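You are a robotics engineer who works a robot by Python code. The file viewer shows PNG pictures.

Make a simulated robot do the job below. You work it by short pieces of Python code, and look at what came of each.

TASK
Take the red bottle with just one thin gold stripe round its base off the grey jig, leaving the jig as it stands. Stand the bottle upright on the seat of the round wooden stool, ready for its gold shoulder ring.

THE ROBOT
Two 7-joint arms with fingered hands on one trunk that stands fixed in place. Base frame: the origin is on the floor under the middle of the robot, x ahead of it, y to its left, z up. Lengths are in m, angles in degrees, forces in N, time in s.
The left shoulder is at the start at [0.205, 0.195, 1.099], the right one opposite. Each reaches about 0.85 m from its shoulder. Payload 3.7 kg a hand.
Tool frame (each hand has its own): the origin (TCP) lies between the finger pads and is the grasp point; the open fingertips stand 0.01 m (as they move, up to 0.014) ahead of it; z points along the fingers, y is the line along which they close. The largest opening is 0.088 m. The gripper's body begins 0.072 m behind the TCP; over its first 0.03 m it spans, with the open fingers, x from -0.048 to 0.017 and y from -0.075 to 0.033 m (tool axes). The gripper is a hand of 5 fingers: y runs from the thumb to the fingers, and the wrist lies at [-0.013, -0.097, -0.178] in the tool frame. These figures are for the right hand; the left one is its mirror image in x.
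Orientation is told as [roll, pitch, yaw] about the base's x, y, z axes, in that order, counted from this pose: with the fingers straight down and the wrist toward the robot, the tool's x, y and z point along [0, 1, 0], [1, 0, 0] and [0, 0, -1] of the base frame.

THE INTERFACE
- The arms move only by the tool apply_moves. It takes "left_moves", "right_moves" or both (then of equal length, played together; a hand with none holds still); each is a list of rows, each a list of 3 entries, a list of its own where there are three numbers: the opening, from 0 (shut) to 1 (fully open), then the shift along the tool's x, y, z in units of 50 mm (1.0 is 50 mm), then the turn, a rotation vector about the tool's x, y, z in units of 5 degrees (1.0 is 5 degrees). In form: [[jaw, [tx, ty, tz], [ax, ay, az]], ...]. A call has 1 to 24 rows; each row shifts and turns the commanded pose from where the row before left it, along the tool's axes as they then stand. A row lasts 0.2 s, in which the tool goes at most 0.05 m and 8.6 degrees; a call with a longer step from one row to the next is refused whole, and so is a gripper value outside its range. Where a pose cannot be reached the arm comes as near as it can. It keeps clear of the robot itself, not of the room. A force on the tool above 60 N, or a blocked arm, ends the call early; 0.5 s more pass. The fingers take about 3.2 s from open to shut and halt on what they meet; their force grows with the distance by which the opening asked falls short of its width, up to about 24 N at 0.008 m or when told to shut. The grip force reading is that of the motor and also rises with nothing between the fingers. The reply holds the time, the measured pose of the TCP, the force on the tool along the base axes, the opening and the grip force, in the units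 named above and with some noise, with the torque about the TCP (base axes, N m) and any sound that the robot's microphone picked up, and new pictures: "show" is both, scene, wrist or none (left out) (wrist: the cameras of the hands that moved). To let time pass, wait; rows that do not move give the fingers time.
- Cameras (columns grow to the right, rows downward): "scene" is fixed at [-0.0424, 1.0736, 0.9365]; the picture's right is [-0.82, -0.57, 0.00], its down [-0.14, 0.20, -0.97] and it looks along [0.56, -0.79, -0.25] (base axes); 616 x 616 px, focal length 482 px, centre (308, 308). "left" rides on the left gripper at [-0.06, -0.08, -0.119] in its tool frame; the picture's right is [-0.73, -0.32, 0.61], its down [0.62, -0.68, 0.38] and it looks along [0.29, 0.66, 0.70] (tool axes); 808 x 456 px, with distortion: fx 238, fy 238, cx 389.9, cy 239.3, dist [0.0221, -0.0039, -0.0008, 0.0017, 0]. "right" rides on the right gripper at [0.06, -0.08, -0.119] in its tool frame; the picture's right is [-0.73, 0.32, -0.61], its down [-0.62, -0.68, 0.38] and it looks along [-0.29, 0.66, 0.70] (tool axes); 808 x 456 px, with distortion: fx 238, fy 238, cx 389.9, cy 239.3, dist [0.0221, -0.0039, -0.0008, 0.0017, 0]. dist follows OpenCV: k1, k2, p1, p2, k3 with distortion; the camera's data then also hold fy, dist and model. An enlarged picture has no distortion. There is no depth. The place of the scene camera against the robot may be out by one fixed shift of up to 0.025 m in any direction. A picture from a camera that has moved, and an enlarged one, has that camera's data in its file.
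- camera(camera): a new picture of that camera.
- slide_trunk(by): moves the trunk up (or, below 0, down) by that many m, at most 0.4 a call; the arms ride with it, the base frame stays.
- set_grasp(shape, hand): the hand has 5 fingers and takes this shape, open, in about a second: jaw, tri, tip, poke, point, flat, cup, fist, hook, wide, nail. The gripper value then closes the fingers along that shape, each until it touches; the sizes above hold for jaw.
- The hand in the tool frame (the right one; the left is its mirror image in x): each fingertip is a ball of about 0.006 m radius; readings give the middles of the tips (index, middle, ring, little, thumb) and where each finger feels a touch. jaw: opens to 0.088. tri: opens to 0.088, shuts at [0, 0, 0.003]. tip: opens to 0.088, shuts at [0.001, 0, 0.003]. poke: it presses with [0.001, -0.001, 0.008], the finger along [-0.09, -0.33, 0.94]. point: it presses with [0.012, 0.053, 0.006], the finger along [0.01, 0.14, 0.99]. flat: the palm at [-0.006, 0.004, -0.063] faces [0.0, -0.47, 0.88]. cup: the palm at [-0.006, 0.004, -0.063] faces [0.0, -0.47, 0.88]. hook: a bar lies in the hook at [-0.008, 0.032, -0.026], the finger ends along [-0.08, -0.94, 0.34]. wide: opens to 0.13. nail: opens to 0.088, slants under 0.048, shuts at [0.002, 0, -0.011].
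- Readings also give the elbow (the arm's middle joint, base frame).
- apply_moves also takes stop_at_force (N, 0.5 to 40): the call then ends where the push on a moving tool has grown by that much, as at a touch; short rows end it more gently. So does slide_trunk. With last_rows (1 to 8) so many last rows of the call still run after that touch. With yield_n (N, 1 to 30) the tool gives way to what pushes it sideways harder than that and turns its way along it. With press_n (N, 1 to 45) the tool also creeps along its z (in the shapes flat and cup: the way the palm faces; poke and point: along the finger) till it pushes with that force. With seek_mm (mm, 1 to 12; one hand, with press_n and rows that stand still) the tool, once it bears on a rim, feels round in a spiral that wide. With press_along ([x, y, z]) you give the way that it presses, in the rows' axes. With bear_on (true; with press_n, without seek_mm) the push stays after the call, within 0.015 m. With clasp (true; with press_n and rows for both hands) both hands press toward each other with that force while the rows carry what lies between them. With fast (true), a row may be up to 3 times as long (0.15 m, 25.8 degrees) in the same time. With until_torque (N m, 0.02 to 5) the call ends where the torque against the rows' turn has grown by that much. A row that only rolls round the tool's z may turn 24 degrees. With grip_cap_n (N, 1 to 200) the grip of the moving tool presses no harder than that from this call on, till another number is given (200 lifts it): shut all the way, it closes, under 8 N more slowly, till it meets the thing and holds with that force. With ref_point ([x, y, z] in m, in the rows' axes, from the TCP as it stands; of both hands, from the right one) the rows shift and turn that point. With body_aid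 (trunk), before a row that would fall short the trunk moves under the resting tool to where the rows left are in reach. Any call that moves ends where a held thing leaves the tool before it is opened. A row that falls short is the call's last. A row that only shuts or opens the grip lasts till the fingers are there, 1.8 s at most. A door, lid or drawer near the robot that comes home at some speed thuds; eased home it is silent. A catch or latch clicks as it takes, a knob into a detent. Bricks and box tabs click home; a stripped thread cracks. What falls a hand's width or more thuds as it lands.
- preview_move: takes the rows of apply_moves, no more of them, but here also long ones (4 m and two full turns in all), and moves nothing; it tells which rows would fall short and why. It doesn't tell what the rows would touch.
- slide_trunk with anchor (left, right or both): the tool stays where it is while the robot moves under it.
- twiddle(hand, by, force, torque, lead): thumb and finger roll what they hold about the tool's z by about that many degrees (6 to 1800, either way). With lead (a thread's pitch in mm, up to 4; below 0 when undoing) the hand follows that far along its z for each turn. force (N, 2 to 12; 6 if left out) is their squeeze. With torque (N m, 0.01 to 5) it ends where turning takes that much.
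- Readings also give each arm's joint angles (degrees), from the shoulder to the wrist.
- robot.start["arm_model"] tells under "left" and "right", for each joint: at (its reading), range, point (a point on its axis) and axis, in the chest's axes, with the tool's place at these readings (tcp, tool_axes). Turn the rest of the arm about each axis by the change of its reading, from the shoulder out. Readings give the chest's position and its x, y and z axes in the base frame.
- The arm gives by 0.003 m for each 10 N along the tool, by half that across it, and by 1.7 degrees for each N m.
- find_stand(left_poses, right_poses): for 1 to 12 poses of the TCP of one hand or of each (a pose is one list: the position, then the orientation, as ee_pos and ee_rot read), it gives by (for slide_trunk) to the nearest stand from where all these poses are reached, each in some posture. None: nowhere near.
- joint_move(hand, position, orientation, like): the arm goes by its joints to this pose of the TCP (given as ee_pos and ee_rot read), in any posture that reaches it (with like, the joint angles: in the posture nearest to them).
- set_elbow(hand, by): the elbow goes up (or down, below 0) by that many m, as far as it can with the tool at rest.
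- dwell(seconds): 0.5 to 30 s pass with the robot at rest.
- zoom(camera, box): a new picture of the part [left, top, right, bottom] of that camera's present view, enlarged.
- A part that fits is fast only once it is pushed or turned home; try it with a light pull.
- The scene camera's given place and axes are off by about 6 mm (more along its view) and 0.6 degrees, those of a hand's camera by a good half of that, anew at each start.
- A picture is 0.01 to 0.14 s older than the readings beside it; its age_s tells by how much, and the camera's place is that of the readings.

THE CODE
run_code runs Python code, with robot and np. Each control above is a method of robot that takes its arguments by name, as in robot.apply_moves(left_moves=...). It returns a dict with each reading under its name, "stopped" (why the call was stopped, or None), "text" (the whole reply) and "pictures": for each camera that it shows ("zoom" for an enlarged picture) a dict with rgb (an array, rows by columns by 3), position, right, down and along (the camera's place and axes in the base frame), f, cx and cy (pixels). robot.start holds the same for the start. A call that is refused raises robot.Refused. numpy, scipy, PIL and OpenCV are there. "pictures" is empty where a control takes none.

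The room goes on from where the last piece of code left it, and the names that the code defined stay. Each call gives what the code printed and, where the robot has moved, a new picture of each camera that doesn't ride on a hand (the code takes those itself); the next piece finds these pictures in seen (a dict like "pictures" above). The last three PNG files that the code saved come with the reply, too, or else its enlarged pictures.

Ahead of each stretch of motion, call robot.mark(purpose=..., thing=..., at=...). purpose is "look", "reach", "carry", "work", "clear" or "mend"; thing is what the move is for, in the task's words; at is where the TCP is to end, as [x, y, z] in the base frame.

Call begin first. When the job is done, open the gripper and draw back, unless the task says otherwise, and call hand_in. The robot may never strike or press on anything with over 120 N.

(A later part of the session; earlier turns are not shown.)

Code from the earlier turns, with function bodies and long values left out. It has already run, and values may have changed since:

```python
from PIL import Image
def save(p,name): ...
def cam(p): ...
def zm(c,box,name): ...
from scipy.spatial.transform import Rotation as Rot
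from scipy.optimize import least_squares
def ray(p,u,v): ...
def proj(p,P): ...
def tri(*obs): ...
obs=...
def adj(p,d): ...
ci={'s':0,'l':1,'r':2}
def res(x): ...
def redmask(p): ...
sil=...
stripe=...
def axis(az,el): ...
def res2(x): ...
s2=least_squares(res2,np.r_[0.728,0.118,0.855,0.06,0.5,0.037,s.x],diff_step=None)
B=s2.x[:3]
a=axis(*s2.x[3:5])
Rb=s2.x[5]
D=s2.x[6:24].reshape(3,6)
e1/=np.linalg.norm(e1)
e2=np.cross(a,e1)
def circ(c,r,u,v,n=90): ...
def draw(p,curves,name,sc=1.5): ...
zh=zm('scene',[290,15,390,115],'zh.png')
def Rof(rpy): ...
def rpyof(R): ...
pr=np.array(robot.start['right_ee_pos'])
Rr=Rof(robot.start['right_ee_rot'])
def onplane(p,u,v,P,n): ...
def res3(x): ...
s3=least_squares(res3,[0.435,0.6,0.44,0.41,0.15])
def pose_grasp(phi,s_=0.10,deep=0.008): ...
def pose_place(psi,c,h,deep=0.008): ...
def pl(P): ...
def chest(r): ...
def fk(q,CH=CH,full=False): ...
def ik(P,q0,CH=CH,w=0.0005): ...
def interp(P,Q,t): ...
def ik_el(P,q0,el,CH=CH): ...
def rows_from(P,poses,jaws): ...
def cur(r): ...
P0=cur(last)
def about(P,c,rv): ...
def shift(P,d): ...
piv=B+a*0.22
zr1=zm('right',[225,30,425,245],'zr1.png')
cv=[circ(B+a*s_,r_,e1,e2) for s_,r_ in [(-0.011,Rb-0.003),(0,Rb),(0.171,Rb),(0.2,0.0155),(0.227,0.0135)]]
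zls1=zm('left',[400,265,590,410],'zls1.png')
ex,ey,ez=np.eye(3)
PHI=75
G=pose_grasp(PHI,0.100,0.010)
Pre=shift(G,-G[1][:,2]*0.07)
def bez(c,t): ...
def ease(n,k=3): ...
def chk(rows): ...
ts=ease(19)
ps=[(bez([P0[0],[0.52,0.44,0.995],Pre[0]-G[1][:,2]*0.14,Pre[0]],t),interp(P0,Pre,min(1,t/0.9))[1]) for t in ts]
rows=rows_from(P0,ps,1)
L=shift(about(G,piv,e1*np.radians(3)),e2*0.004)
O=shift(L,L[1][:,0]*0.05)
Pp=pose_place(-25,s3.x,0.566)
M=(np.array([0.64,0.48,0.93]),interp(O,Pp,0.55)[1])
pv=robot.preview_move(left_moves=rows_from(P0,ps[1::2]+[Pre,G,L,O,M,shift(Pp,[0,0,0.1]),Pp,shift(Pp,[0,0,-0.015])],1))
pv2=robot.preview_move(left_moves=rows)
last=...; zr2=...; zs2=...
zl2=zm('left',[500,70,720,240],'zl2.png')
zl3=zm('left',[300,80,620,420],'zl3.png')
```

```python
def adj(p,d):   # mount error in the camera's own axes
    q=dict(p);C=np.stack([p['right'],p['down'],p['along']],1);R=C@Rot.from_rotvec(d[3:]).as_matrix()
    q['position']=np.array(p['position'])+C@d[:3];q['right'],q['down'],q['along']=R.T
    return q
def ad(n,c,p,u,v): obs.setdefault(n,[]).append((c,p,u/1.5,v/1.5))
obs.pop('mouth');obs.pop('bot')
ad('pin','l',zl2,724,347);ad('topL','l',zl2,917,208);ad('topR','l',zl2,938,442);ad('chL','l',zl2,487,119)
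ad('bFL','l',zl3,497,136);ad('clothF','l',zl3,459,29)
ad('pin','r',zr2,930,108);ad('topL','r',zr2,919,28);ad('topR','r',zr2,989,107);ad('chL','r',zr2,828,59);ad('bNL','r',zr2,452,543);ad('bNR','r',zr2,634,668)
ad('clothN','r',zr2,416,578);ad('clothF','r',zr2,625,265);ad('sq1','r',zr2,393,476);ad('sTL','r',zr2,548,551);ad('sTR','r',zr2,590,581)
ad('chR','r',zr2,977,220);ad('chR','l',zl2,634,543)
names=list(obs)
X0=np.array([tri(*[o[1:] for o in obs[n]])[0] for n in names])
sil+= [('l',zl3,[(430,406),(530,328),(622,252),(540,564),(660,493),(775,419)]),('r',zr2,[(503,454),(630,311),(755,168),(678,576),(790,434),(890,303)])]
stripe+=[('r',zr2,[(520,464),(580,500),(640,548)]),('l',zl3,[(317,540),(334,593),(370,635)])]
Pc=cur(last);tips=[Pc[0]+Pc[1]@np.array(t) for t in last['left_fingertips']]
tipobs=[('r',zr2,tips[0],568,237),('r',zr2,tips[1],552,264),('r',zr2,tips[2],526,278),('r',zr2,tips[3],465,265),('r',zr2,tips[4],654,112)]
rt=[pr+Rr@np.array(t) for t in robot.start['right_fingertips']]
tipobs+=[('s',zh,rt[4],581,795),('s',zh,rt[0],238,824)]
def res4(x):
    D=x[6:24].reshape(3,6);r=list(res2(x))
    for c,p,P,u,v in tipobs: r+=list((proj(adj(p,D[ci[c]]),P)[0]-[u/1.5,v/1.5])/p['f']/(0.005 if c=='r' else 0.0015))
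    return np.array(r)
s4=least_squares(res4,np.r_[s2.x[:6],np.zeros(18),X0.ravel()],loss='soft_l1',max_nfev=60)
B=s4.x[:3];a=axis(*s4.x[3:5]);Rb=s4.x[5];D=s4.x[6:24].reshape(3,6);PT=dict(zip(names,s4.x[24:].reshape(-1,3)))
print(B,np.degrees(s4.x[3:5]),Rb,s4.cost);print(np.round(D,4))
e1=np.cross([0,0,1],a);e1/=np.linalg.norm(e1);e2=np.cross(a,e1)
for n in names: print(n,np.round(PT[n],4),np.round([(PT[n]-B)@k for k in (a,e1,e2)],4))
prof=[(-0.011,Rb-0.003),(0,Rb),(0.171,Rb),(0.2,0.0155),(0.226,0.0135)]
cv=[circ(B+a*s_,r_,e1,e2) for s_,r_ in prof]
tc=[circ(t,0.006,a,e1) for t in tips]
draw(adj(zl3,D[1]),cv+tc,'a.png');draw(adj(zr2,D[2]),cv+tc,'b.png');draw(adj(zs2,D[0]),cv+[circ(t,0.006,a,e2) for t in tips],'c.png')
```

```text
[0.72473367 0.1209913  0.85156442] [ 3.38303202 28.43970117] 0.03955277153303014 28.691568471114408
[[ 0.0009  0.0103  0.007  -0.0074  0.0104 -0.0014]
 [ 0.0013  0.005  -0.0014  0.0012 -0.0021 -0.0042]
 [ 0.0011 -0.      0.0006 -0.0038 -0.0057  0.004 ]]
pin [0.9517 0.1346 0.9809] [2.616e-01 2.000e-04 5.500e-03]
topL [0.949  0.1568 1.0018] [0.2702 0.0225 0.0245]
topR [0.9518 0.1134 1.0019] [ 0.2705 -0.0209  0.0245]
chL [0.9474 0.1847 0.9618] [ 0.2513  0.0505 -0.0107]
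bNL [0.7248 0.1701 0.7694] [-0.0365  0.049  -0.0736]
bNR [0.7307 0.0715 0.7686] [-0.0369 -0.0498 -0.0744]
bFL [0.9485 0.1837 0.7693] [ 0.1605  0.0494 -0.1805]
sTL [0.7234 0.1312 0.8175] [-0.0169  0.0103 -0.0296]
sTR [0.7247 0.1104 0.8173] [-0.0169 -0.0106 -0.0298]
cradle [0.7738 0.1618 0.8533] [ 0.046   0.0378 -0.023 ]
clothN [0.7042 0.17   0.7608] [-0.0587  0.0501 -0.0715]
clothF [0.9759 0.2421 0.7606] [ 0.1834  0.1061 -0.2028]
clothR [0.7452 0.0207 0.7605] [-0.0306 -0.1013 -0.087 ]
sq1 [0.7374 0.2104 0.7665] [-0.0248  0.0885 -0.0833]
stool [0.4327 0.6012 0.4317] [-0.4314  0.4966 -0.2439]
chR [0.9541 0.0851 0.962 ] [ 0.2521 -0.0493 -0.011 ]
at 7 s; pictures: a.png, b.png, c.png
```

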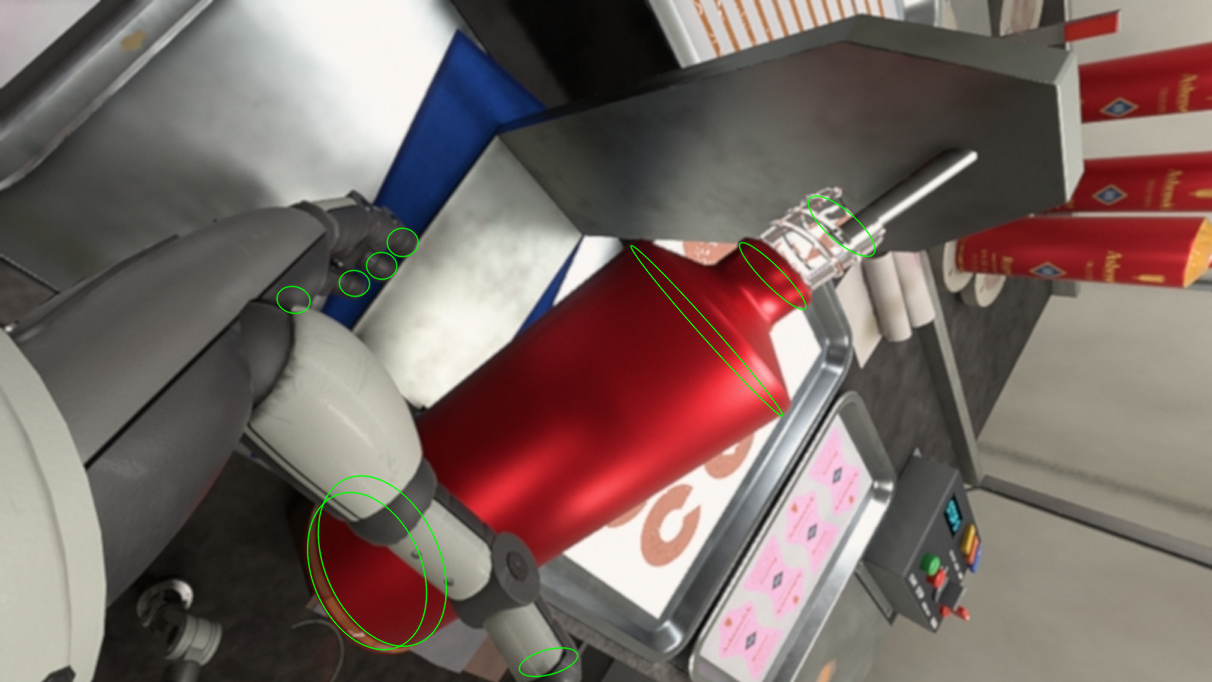

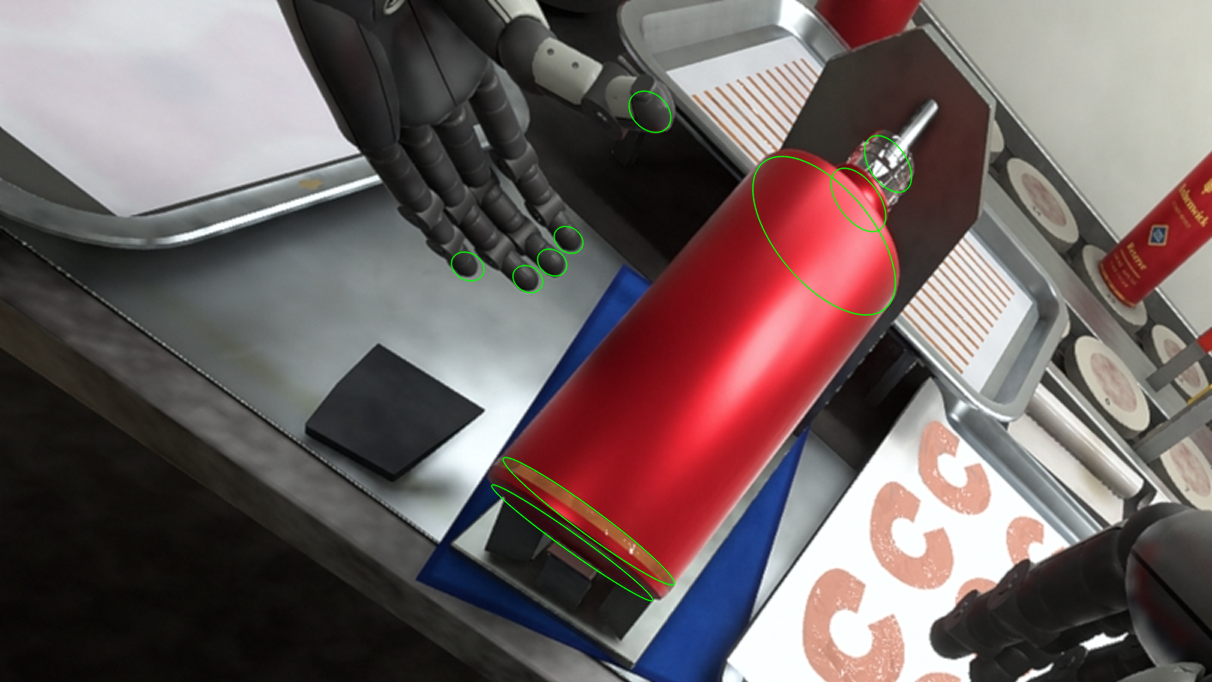

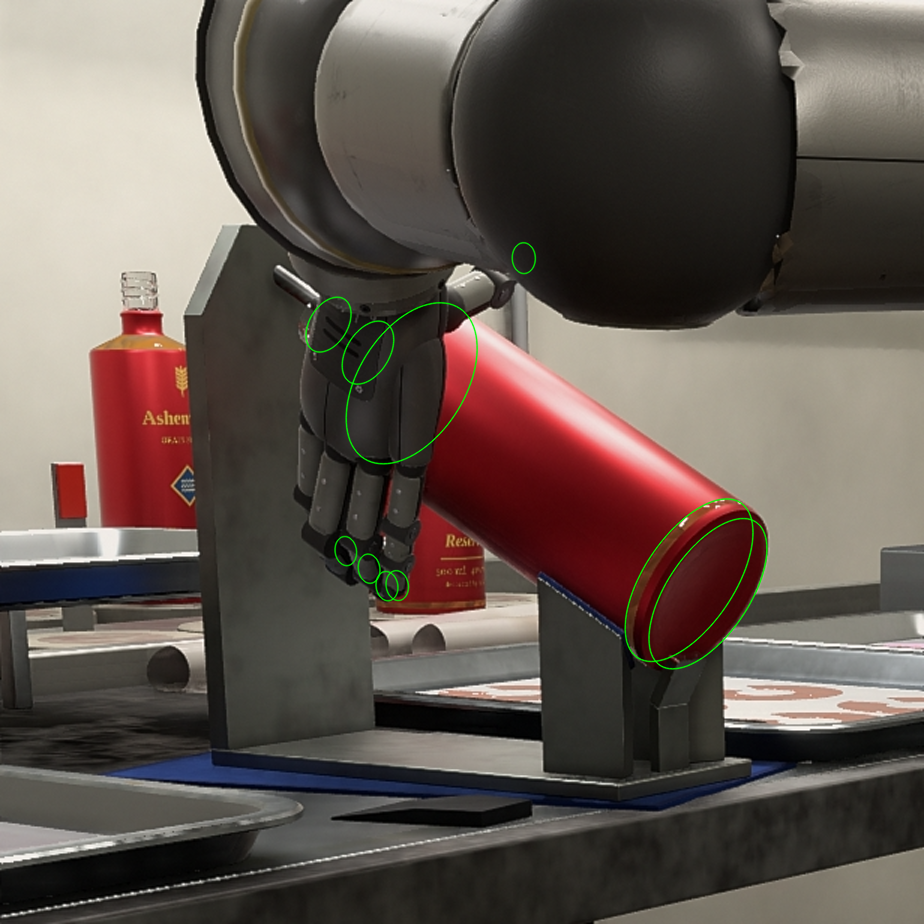

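```python
G=pose_grasp(PHI,0.103,0.004)
ps=[interp(Pre,G,t) for t in ease(6,2)]
rows=rows_from(Pre,ps,[1,1,0.96,0.92,0.88,0.85]);print(chk(rows))
robot.mark(purpose='reach',thing='red bottle with one thin gold stripe',at=[round(float(v),3) for v in G[0]])
def show(r):
    print('\n'.join(l for l in r['text'].split('\n') if not l.startswith(('right','chest axes','trunk'))));print('stopped',r['stopped'])
last=robot.apply_moves(left_moves=rows);show(last);CMD=G
if last['stopped'] is None and np.linalg.norm(last['left_wrist_force'])<4:
    last=robot.apply_moves(left_moves=[[0,[0,0,0],[0,0,0]]]*3,show='wrist');show(last)
print(pl(G))
prof=[(-0.011,Rb-0.003),(0,Rb),(0.174,Rb),(0.203,0.0165),(0.231,0.014)]
cv=[circ(B+a*s_,r_,e1,e2) for s_,r_ in prof]
l3=robot.camera(camera='left')['pictures']['left'];draw(adj(l3,D[1]),cv,'a.png')
zr3=zm('right',[150,20,425,245],'b.png');draw(adj(zr3,D[2]),cv,'b.png')
zs3=zm('scene',[170,130,300,260],'c.png');draw(adj(zs3,D[0]),cv,'c.png')
```

```text
(np.float64(13.103182067785891), np.float64(0.1291246401209195))
time_s: 8.8
left_ee_pos: [0.816, 0.1219, 0.9019]
left_ee_rot: [-64.4, 58.0, 32.7]
left_wrist_force: [-0.2, 1.1, -0.2]
left_wrist_torque: [-0.02, 0.02, -0.01]
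left_gripper_width: 0.1142
left_grip_force: 0.1
left_shape: wide
left_fingertips: [[-0.0045, 0.0608, -0.0056], [0.0099, 0.0608, -0.0037], [0.0226, 0.0614, -0.0068], [0.0362, 0.058, -0.0233], [-0.0004, -0.0617, -0.0046]]
left_joint angles: [-43.2, 124.8, 98.6, 98.6, 100.2, -51.3, 123.2]
left_elbow: [0.4858, 0.4496, 0.9833]
left joints allow a turn about the tool's z of: [200.0, -100.0]
chest position: [0.2594, -0.0002, 1.0077]
stopped None
time_s: 11.1
left_ee_pos: [0.8172, 0.1226, 0.9009]
left_ee_rot: [-64.4, 57.7, 32.8]
left_wrist_force: [0.0, 1.7, 0.5]
left_mean force: [0.06, 1.0, -0.13]
left_wrist_torque: [0.02, -0.14, 0.06]
left_gripper_width: 0.0759
left_grip_force: 23.7
left_shape: wide
left_fingertips: [[-0.0054, 0.0484, 0.0032], [0.0101, 0.0441, 0.0031], [0.0229, 0.0445, 0.0], [0.0358, 0.0475, -0.0162], [-0.0001, -0.0434, 0.0019]]
left_touch: [[-0.0067, 0.0394, -0.0138], [0.0095, 0.0392, 0.0041], [0.0225, 0.0414, -0.0014], -, [-0.001, -0.0396, -0.0033]]
left_joint angles: [-43.2, 124.7, 98.5, 98.8, 99.8, -51.1, 123.3]
left_elbow: [0.4856, 0.4492, 0.9832]
left joints allow a turn about the tool's z of: [200.0, -100.0]
chest position: [0.2593, -0.0001, 1.0077]
stopped None
[0.8158658448841989, 0.12250802167156792, 0.8997061475746704, -64.4576084134713, 58.14177287095455, 32.746980035788724]
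b.png (455, 808, 3) {'position': [0.529, 0.0764, 1.1245], 'right': [0.3231, -0.7245, 0.6089], 'down': [-0.6821, -0.6243, -0.3808], 'along': [0.656, -0.2924, -0.6958], 'f': 490.0, 'cx': 611.6, 'cy': 443.3, 'age_s': 0.021}
c.png (616, 616, 3) {'position': [-0.0424, 1.0736, 0.9365], 'right': [-0.8194, -0.5732, 0.0], 'down': [-0.1429, 0.2042, -0.9684], 'along': [0.5551, -0.7935, -0.2493], 'f': 2284.3, 'cx': 653.9, 'cy': 843.4, 'age_s': 0.096}
at 11 s; pictures: scene, a.png, b.png, c.png
```

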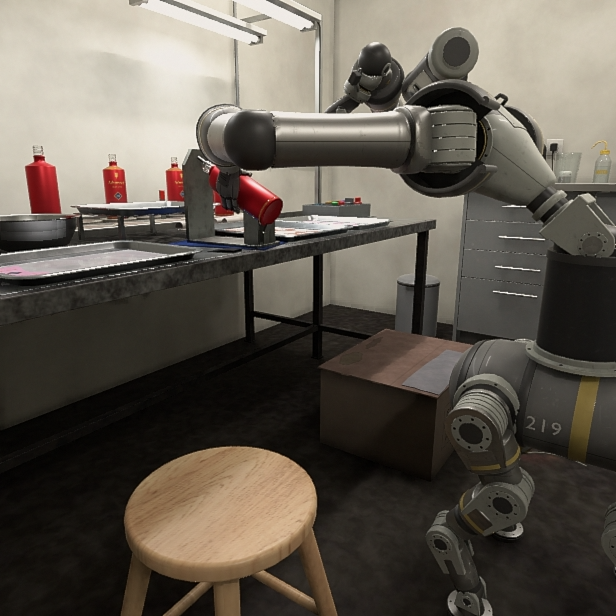

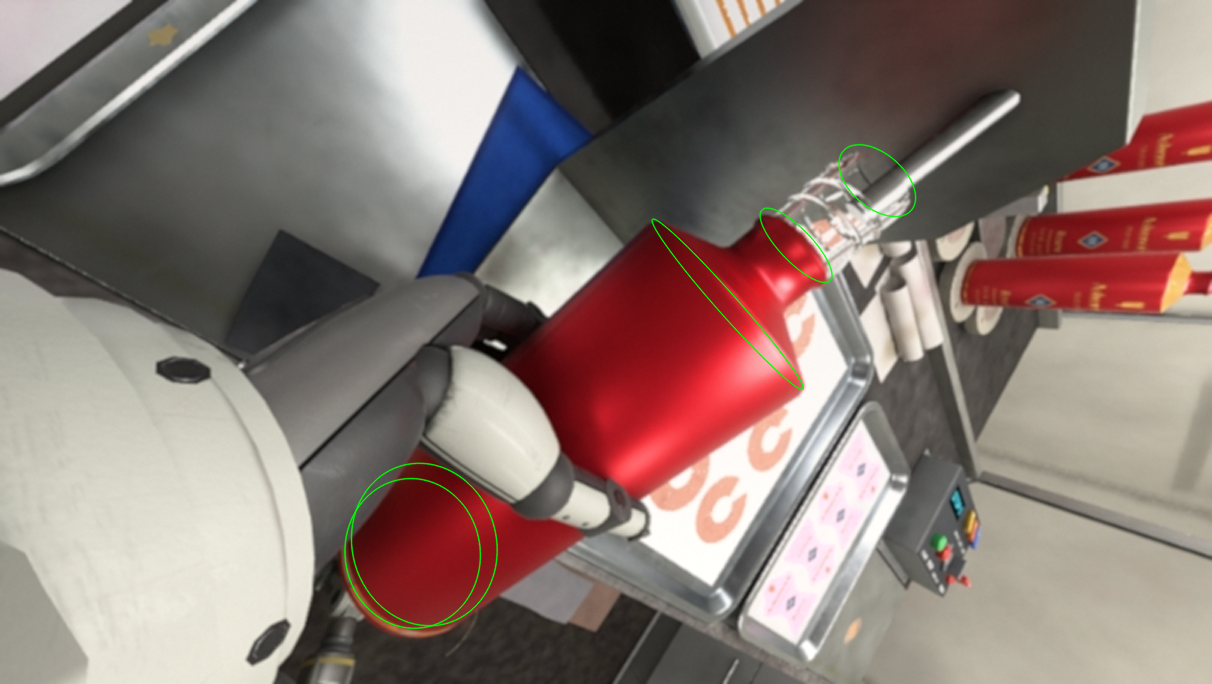

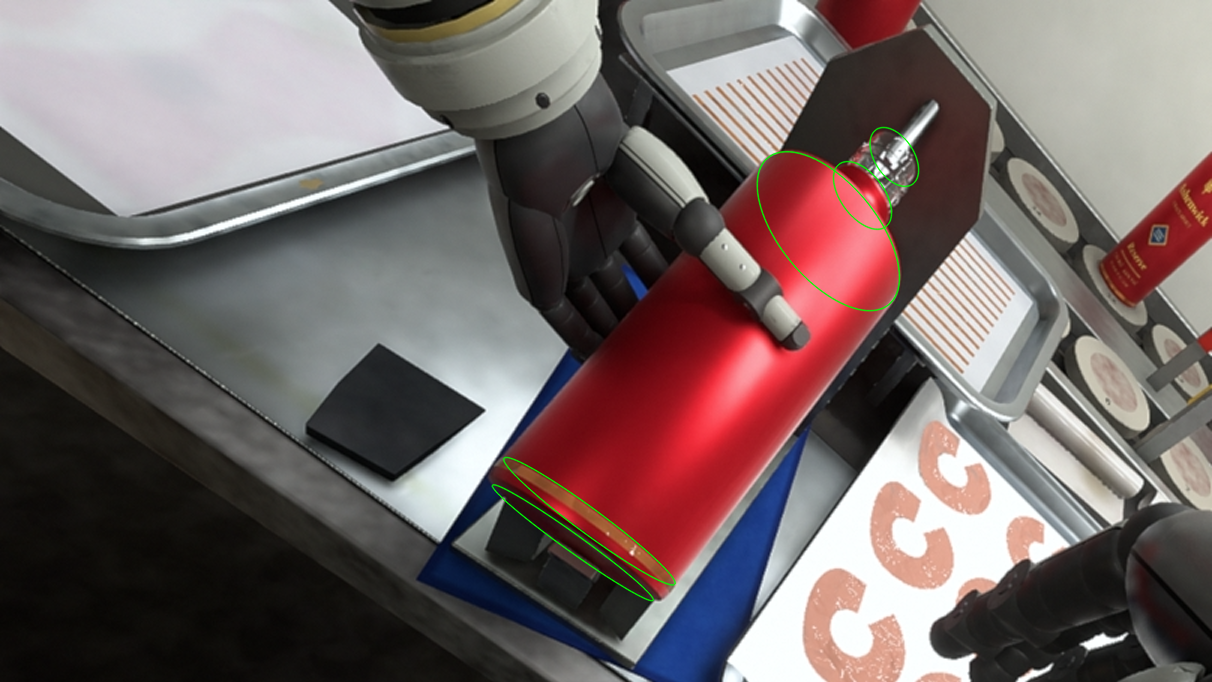

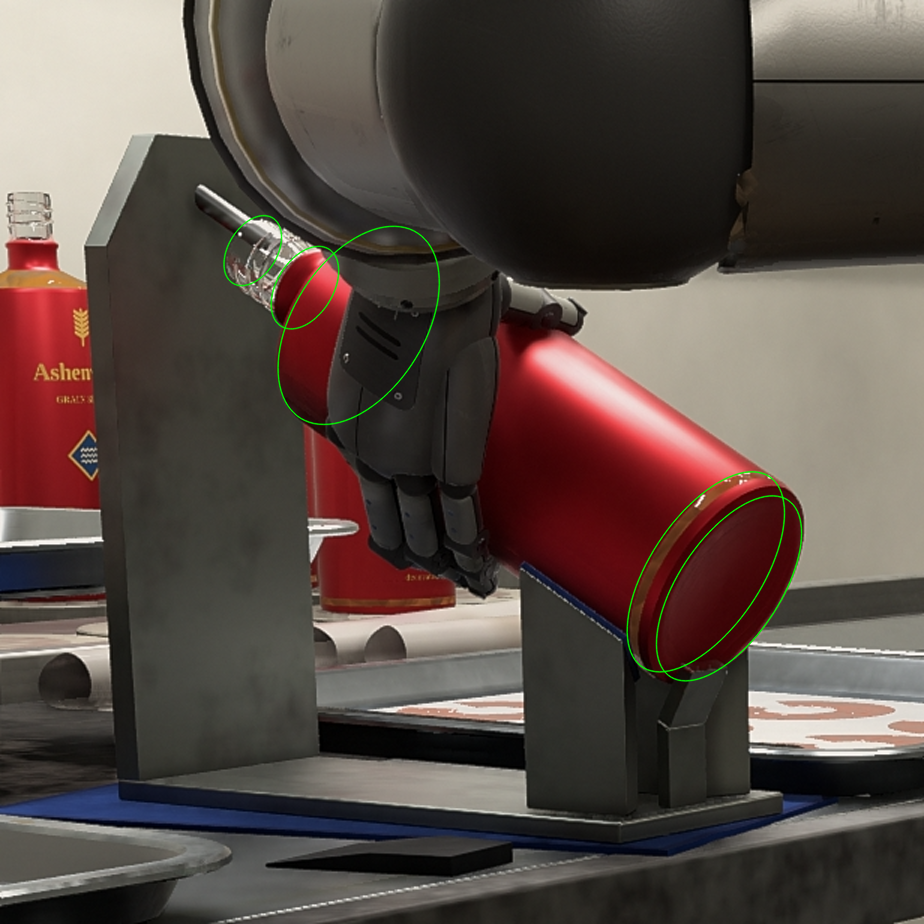

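```python
piv=B+a*0.222
def lifted(t):
    k=min(1,t*3.5);return shift(about(G,piv,e1*np.radians(11*t)),e2*0.0048*k+a*0.003*min(1,t*8)*(1-max(0,t-0.45)/0.55))
ps=[lifted(t) for t in (0.08,0.2,0.36,0.54,0.72,0.88,1)];L=ps[-1]
rows=rows_from(G,ps,0);print(chk(rows))
robot.mark(purpose='carry',thing='red bottle: lift its base over the stop of the grey jig',at=[round(float(v),3) for v in L[0]])
Gm=cur(last)
last=robot.apply_moves(left_moves=rows,stop_at_force=12);show(last);print(pl(L))
def held(P,C): return (C-Gm[0])@Gm[1]@P[1].T+P[0]
def look3():
    c2=[held(cur(last),C) for C in cv]
    l=robot.camera(camera='left')['pictures']['left'];draw(adj(l,D[1]),c2,'a.png')
    r=robot.zoom(camera='right',box=[150,20,425,245])['pictures']['zoom'];draw(adj(r,D[2]),c2,'b.png')
    s=robot.zoom(camera='scene',box=[170,130,300,260])['pictures']['zoom'];draw(adj(s,D[0]),c2,'c.png')
look3()
```

```text
(np.float64(5.0943636754572825), np.float64(1.9800000000000026))
time_s: 12.9
left_ee_pos: [0.8047, 0.1211, 0.925]
left_ee_rot: [-50.7, 66.8, 44.8]
left_wrist_force: [0.0, -0.4, -5.7]
left_wrist_torque: [0.04, -0.16, -0.03]
left_gripper_width: 0.0734
left_grip_force: 23.6
left_shape: wide
left_fingertips: [[-0.004, 0.0462, 0.0026], [0.01, 0.0457, 0.0027], [0.0229, 0.0445, 0.0], [0.036, 0.0497, -0.0175], [0.0001, -0.0406, 0.0019]]
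left_touch: [[-0.0043, 0.0391, -0.0085], [0.0101, 0.0418, 0.0025], [0.0228, 0.0407, 0.0016], -, [-0.0005, -0.0389, 0.0024]]
left_joint angles: [-40.5, 127.1, 100.9, 94.6, 107.9, -63.0, 126.2]
left_elbow: [0.4958, 0.4426, 0.999]
left joints allow a turn about the tool's z of: [70.0, -90.0]
chest position: [0.2591, 0.0002, 1.0078]
stopped None
[0.8045259830698233, 0.12183767980281048, 0.9248567990054355, -50.51517913049641, 67.1500556833746, 45.18141085654454]
at 13 s; pictures: scene, a.png, b.png, c.png
```

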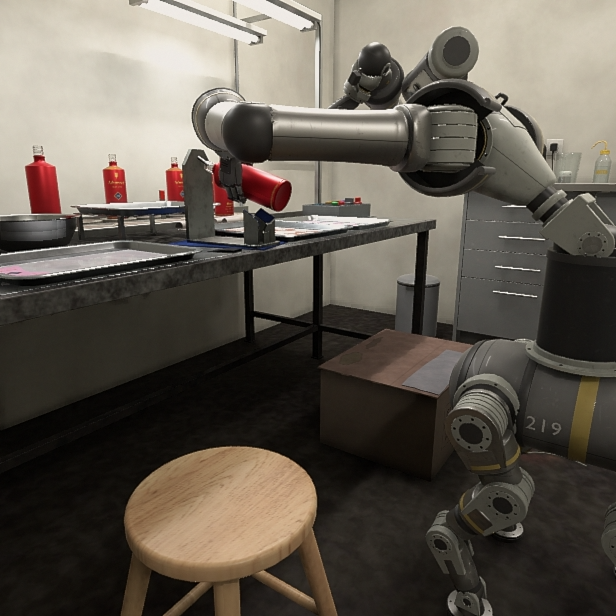

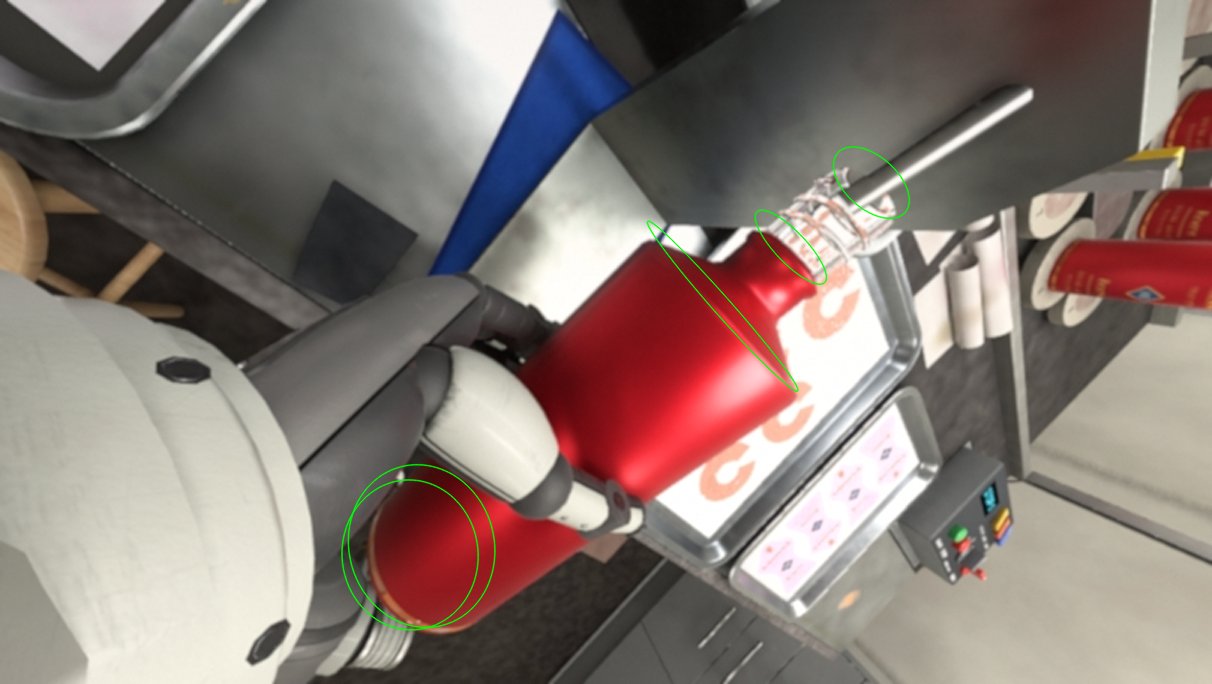

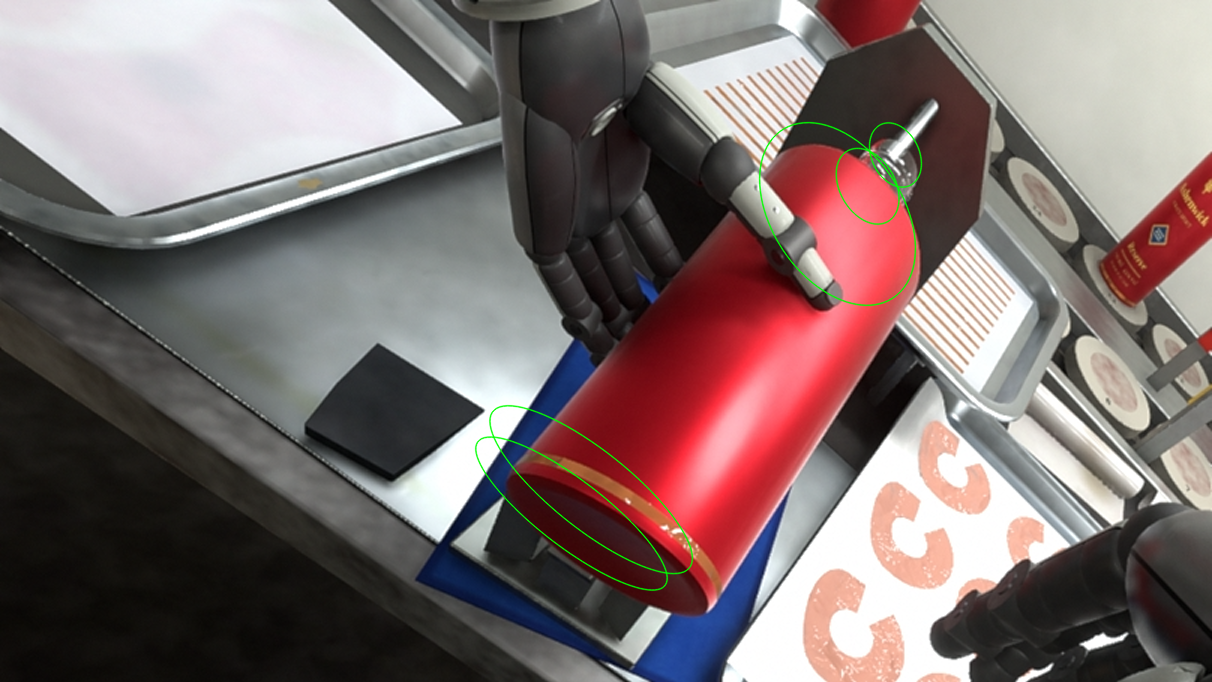

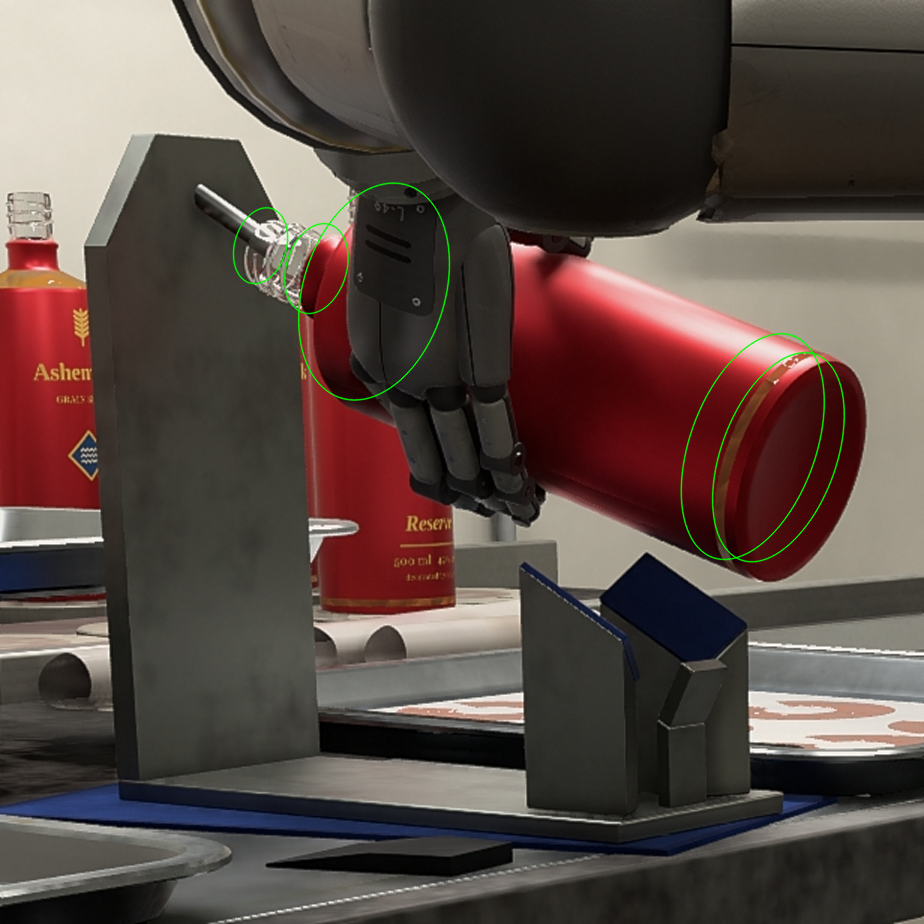

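```python
l4=robot.camera(camera='left');print(l4['text'][:300]);l4=l4['pictures']['left']
zr4=robot.zoom(camera='right',box=[150,20,425,245])['pictures']['zoom']
zs4=robot.zoom(camera='scene',box=[170,130,300,260])['pictures']['zoom']
def fitb(sil,stripe,B0,a0):
    u_=np.cross(a0,[0.3,1,0.1]);u_/=np.linalg.norm(u_);v_=np.cross(a0,u_)
    def un(x):
        aa=a0+x[3]*u_+x[4]*v_;return x[:3],aa/np.linalg.norm(aa)
    def f(x):
        Bx,aa=un(x);r=[]
        for c,p,pts in sil:
            for u,v in pts:
                o,d=ray(adj(p,D[ci[c]]),u/1.5,v/1.5);n=np.cross(d,aa);n/=np.linalg.norm(n)
                r.append((abs(n@(Bx-o))-Rb)/0.0006)
        f1=np.cross(aa,v_);f1/=np.linalg.norm(f1);f2=np.cross(aa,f1);C=circ(Bx,Rb,f1,f2,1440)
        for c,p,pts in stripe:
            q=adj(p,D[ci[c]]);vis=((C-Bx)*(q['position']-C)).sum(1)>-0.002;uv=proj(q,C[vis])
            for u,v in pts: r.append(np.linalg.norm(uv-[u/1.5,v/1.5],axis=1).min()/1.5)
        return r
    s=least_squares(f,np.r_[B0,0,0]);print('cost',s.cost);return un(s.x)
def model(Bx,aa):
    f1=np.cross(aa,[0.3,1,0.1]);f1/=np.linalg.norm(f1);f2=np.cross(aa,f1)
    return [circ(Bx+aa*s_,r_,f1,f2) for s_,r_ in prof]
def intool(P,Bx,aa):
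    b=P[1].T@(Bx-P[0]);d=P[1].T@aa;print('stripe c',np.round(b,4),'axis',np.round(d,3),'at x=0',np.round(b-d*b[0]/d[0],4));return b,d
Pc=cur(last)
B1,a1=fitb([('s',zs4,[(620,265),(720,309),(810,349),(560,490),(650,533),(720,566)]),('r',zr4,[(530,447),(640,320),(700,246),(722,589),(810,454),(900,312)]),('l',l4,[(565,320),(640,248),(665,486),(780,408),(500,602)])],
 [('s',zs4,[(716,520),(728,450),(765,380)]),('r',zr4,[(580,463),(640,497),(700,550)])],held(Pc,B),Pc[1]@Gm[1].T@a)
intool(Gm,B,a);intool(Pc,B1,a1)
print('mouth',[(B1+a1*0.231-B)@k for k in(a,e1,e2)],'base',[(B1-a1*0.011-B)@k for k in(a,e1,e2)])
c2=model(B1,a1);draw(adj(l4,D[1]),c2,'a.png');draw(adj(zr4,D[2]),c2,'b.png');draw(adj(zs4,D[0]),c2,'c.png')
```

```text
taken
cost 13.01760503314125
stripe c [ 0.1047 -0.0003 -0.0039] axis [-1.     0.007 -0.   ] at x=0 [ 0.      0.0004 -0.0039]
stripe c [0.1076 0.0005 0.0116] axis [-0.998 -0.001 -0.06 ] at x=0 [0.     0.0004 0.0052]
mouth [np.float64(0.22608309196253873), np.float64(-0.0029849490657304378), np.float64(0.004119823300133852)] base [np.float64(-0.012103771066915042), np.float64(-0.015834368575952423), np.float64(0.04493539261428806)]
at 13 s; pictures: a.png, b.png, c.png
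```

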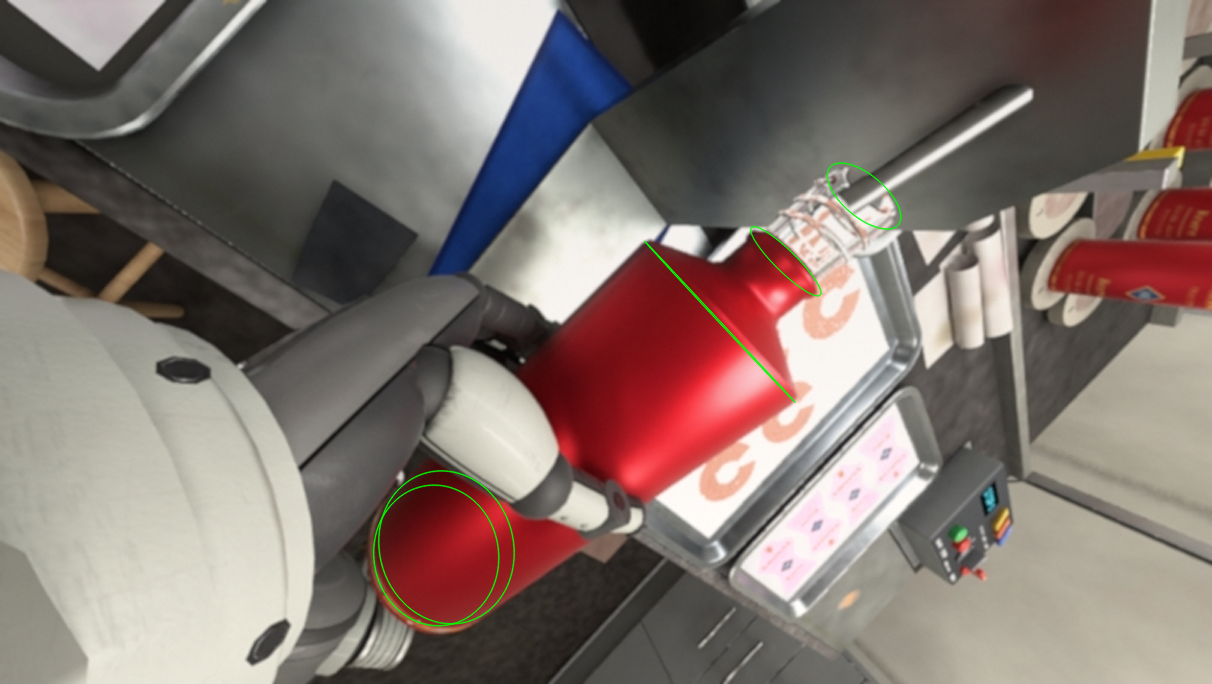

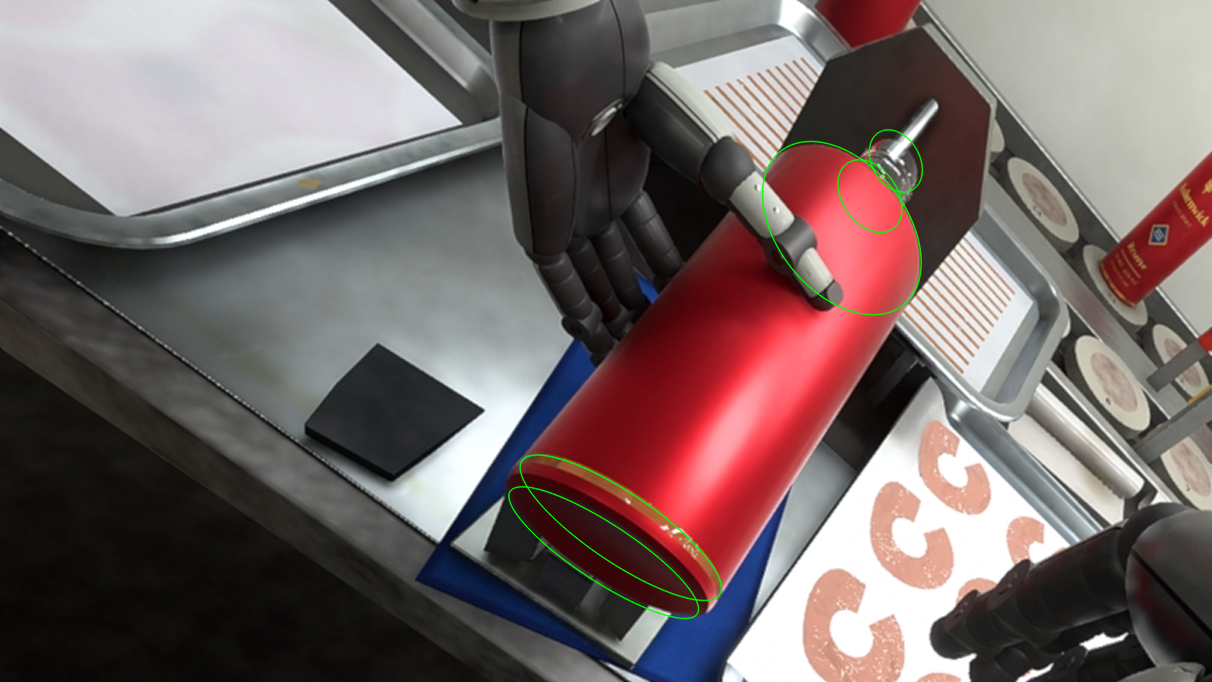

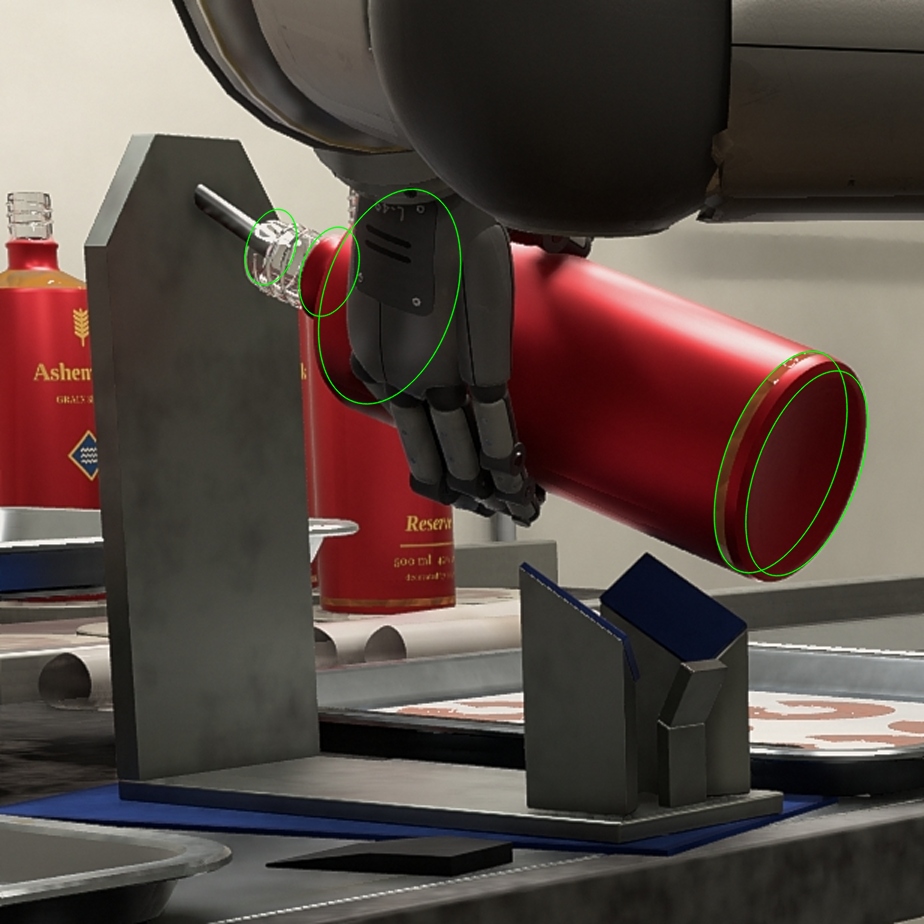

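```python
zlA=robot.zoom(camera='left',box=[400,80,640,300])['pictures']['zoom']
last=robot.dwell(seconds=0.5);show(last)
zlB=robot.zoom(camera='left',box=[400,80,640,300])['pictures']['zoom']
zr5=robot.zoom(camera='right',box=[150,20,425,245])['pictures']['zoom']
zs5=robot.zoom(camera='scene',box=[170,130,300,260])['pictures']['zoom']
def diff(p,q,name):
    d=np.clip(128+2*(q['rgb'].astype(int)-p['rgb'].astype(int)),0,255).astype(np.uint8);Image.fromarray(np.vstack([q['rgb'],d]) if d.shape[1]>700 else np.hstack([q['rgb'],d])).save(name)
diff(zlA,zlB,'a.png');diff(zr4,zr5,'b.png');diff(zs4,zs5,'c.png')
```

```text
time_s: 13.4
left_ee_pos: [0.8047, 0.1211, 0.9252]
left_ee_rot: [-50.8, 66.7, 44.6]
left_wrist_force: [-0.7, -1.1, -5.3]
left_mean force: [0.08, 0.32, -5.39]
left_wrist_torque: [0.07, -0.14, 0.01]
left_gripper_width: 0.074
left_grip_force: 23.8
left_shape: wide
left_fingertips: [[-0.004, 0.0462, 0.0026], [0.01, 0.0457, 0.0027], [0.0242, 0.0434, 0.0], [0.036, 0.0497, -0.0175], [0.0001, -0.0406, 0.0019]]
left_touch: [[-0.0049, 0.0398, -0.0082], [0.0094, 0.042, 0.0036], [0.0224, 0.0411, 0.0007], -, [-0.0006, -0.0383, 0.0013]]
left_joint angles: [-40.5, 127.1, 100.9, 94.6, 107.9, -62.9, 126.1]
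left_elbow: [0.4958, 0.4426, 0.999]
chest position: [0.259, 0.0002, 1.0078]
stopped None
at 13 s; pictures: scene, a.png, b.png, c.png
```

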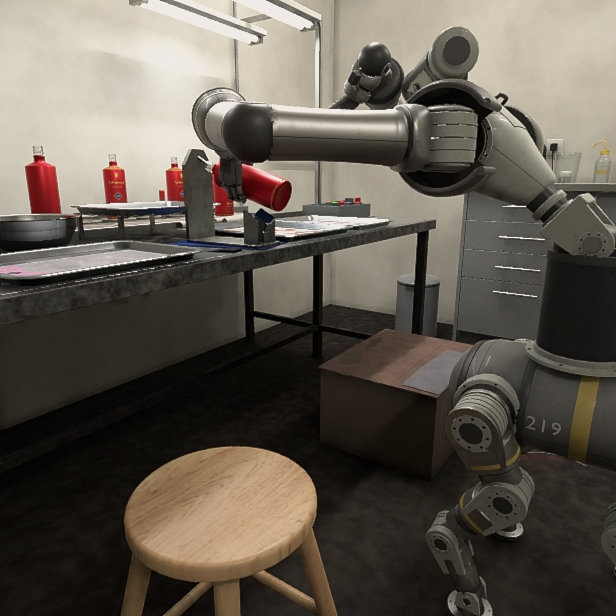

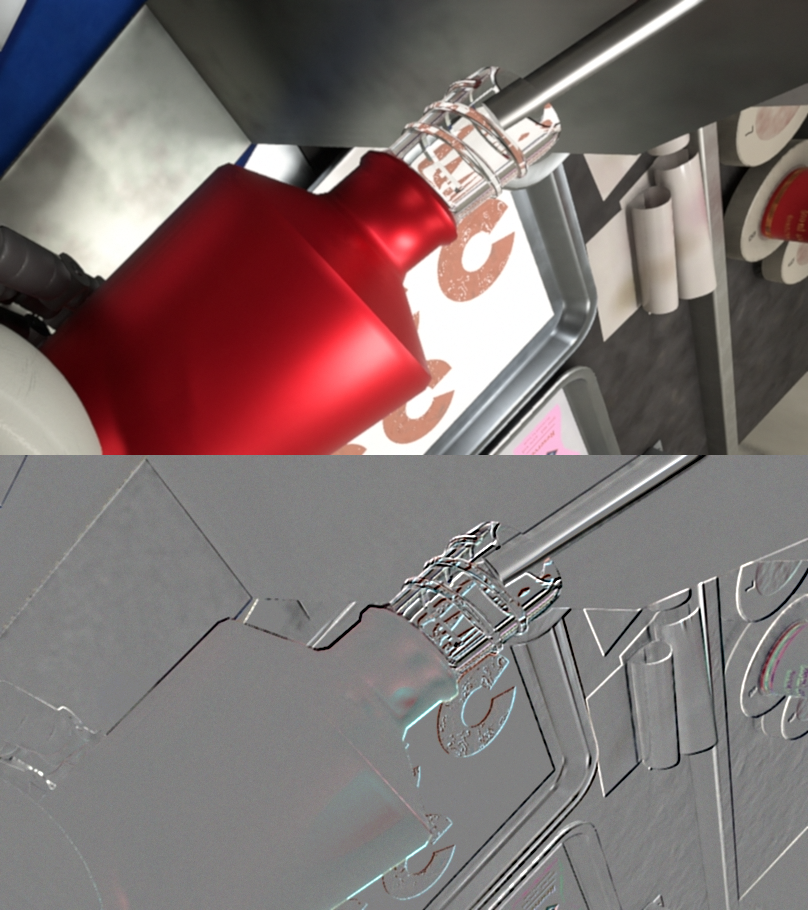

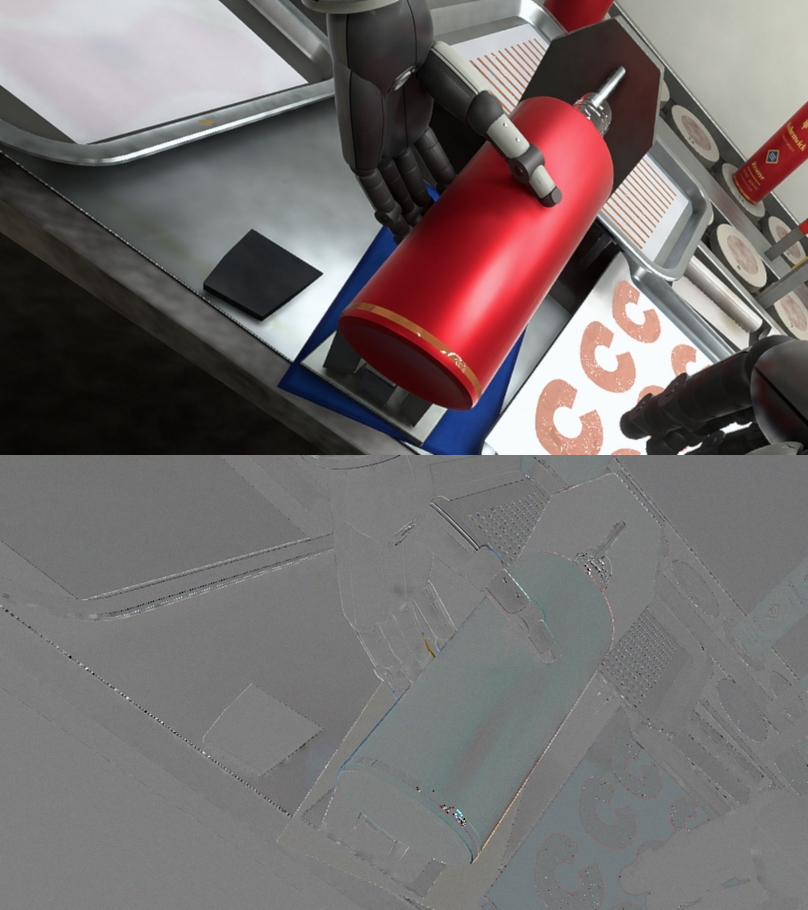

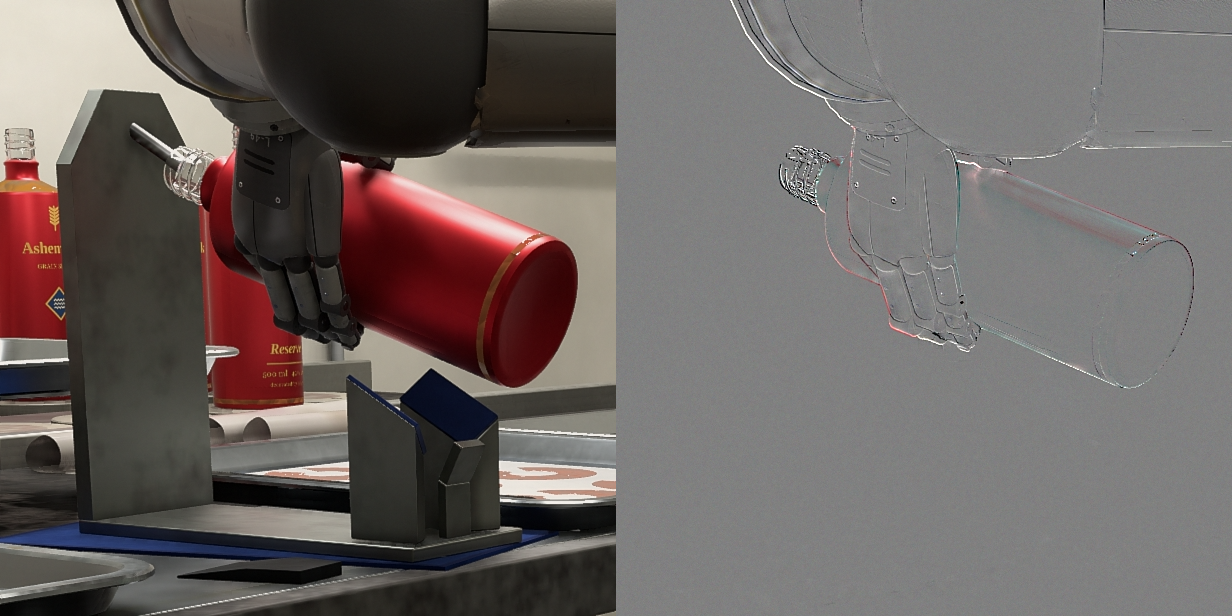

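```python
last=robot.dwell(seconds=2.0);show(last)
zlC=robot.zoom(camera='left',box=[400,80,640,300])['pictures']['zoom']
zr6=robot.zoom(camera='right',box=[150,20,425,245])['pictures']['zoom']
zs6=robot.zoom(camera='scene',box=[170,130,300,260])['pictures']['zoom']
diff(zlB,zlC,'a.png');diff(zr5,zr6,'b.png');diff(zs5,zs6,'c.png')
```

```text
time_s: 15.4
left_ee_pos: [0.8048, 0.1211, 0.925]
left_ee_rot: [-50.9, 66.8, 44.7]
left_wrist_force: [1.2, -0.2, -4.9]
left_mean force: [0.14, 0.1, -5.47]
left_wrist_torque: [0.03, -0.17, 0.0]
left_gripper_width: 0.0746
left_grip_force: 24.0
left_shape: wide
left_fingertips: [[-0.004, 0.0462, 0.0026], [0.01, 0.0457, 0.0027], [0.0242, 0.0434, 0.0], [0.036, 0.0497, -0.0175], [0.0001, -0.0406, 0.0019]]
left_touch: [[-0.0054, 0.0392, -0.0072], [0.0103, 0.0413, 0.0027], [0.0239, 0.0412, 0.0008], -, [0.0001, -0.0377, 0.0025]]
left_joint angles: [-40.5, 127.1, 100.9, 94.6, 107.9, -62.9, 126.2]
left_elbow: [0.4958, 0.4426, 0.999]
chest position: [0.2591, 0.0002, 1.0078]
stopped None
at 15 s; pictures: scene, a.png, b.png, c.png
```

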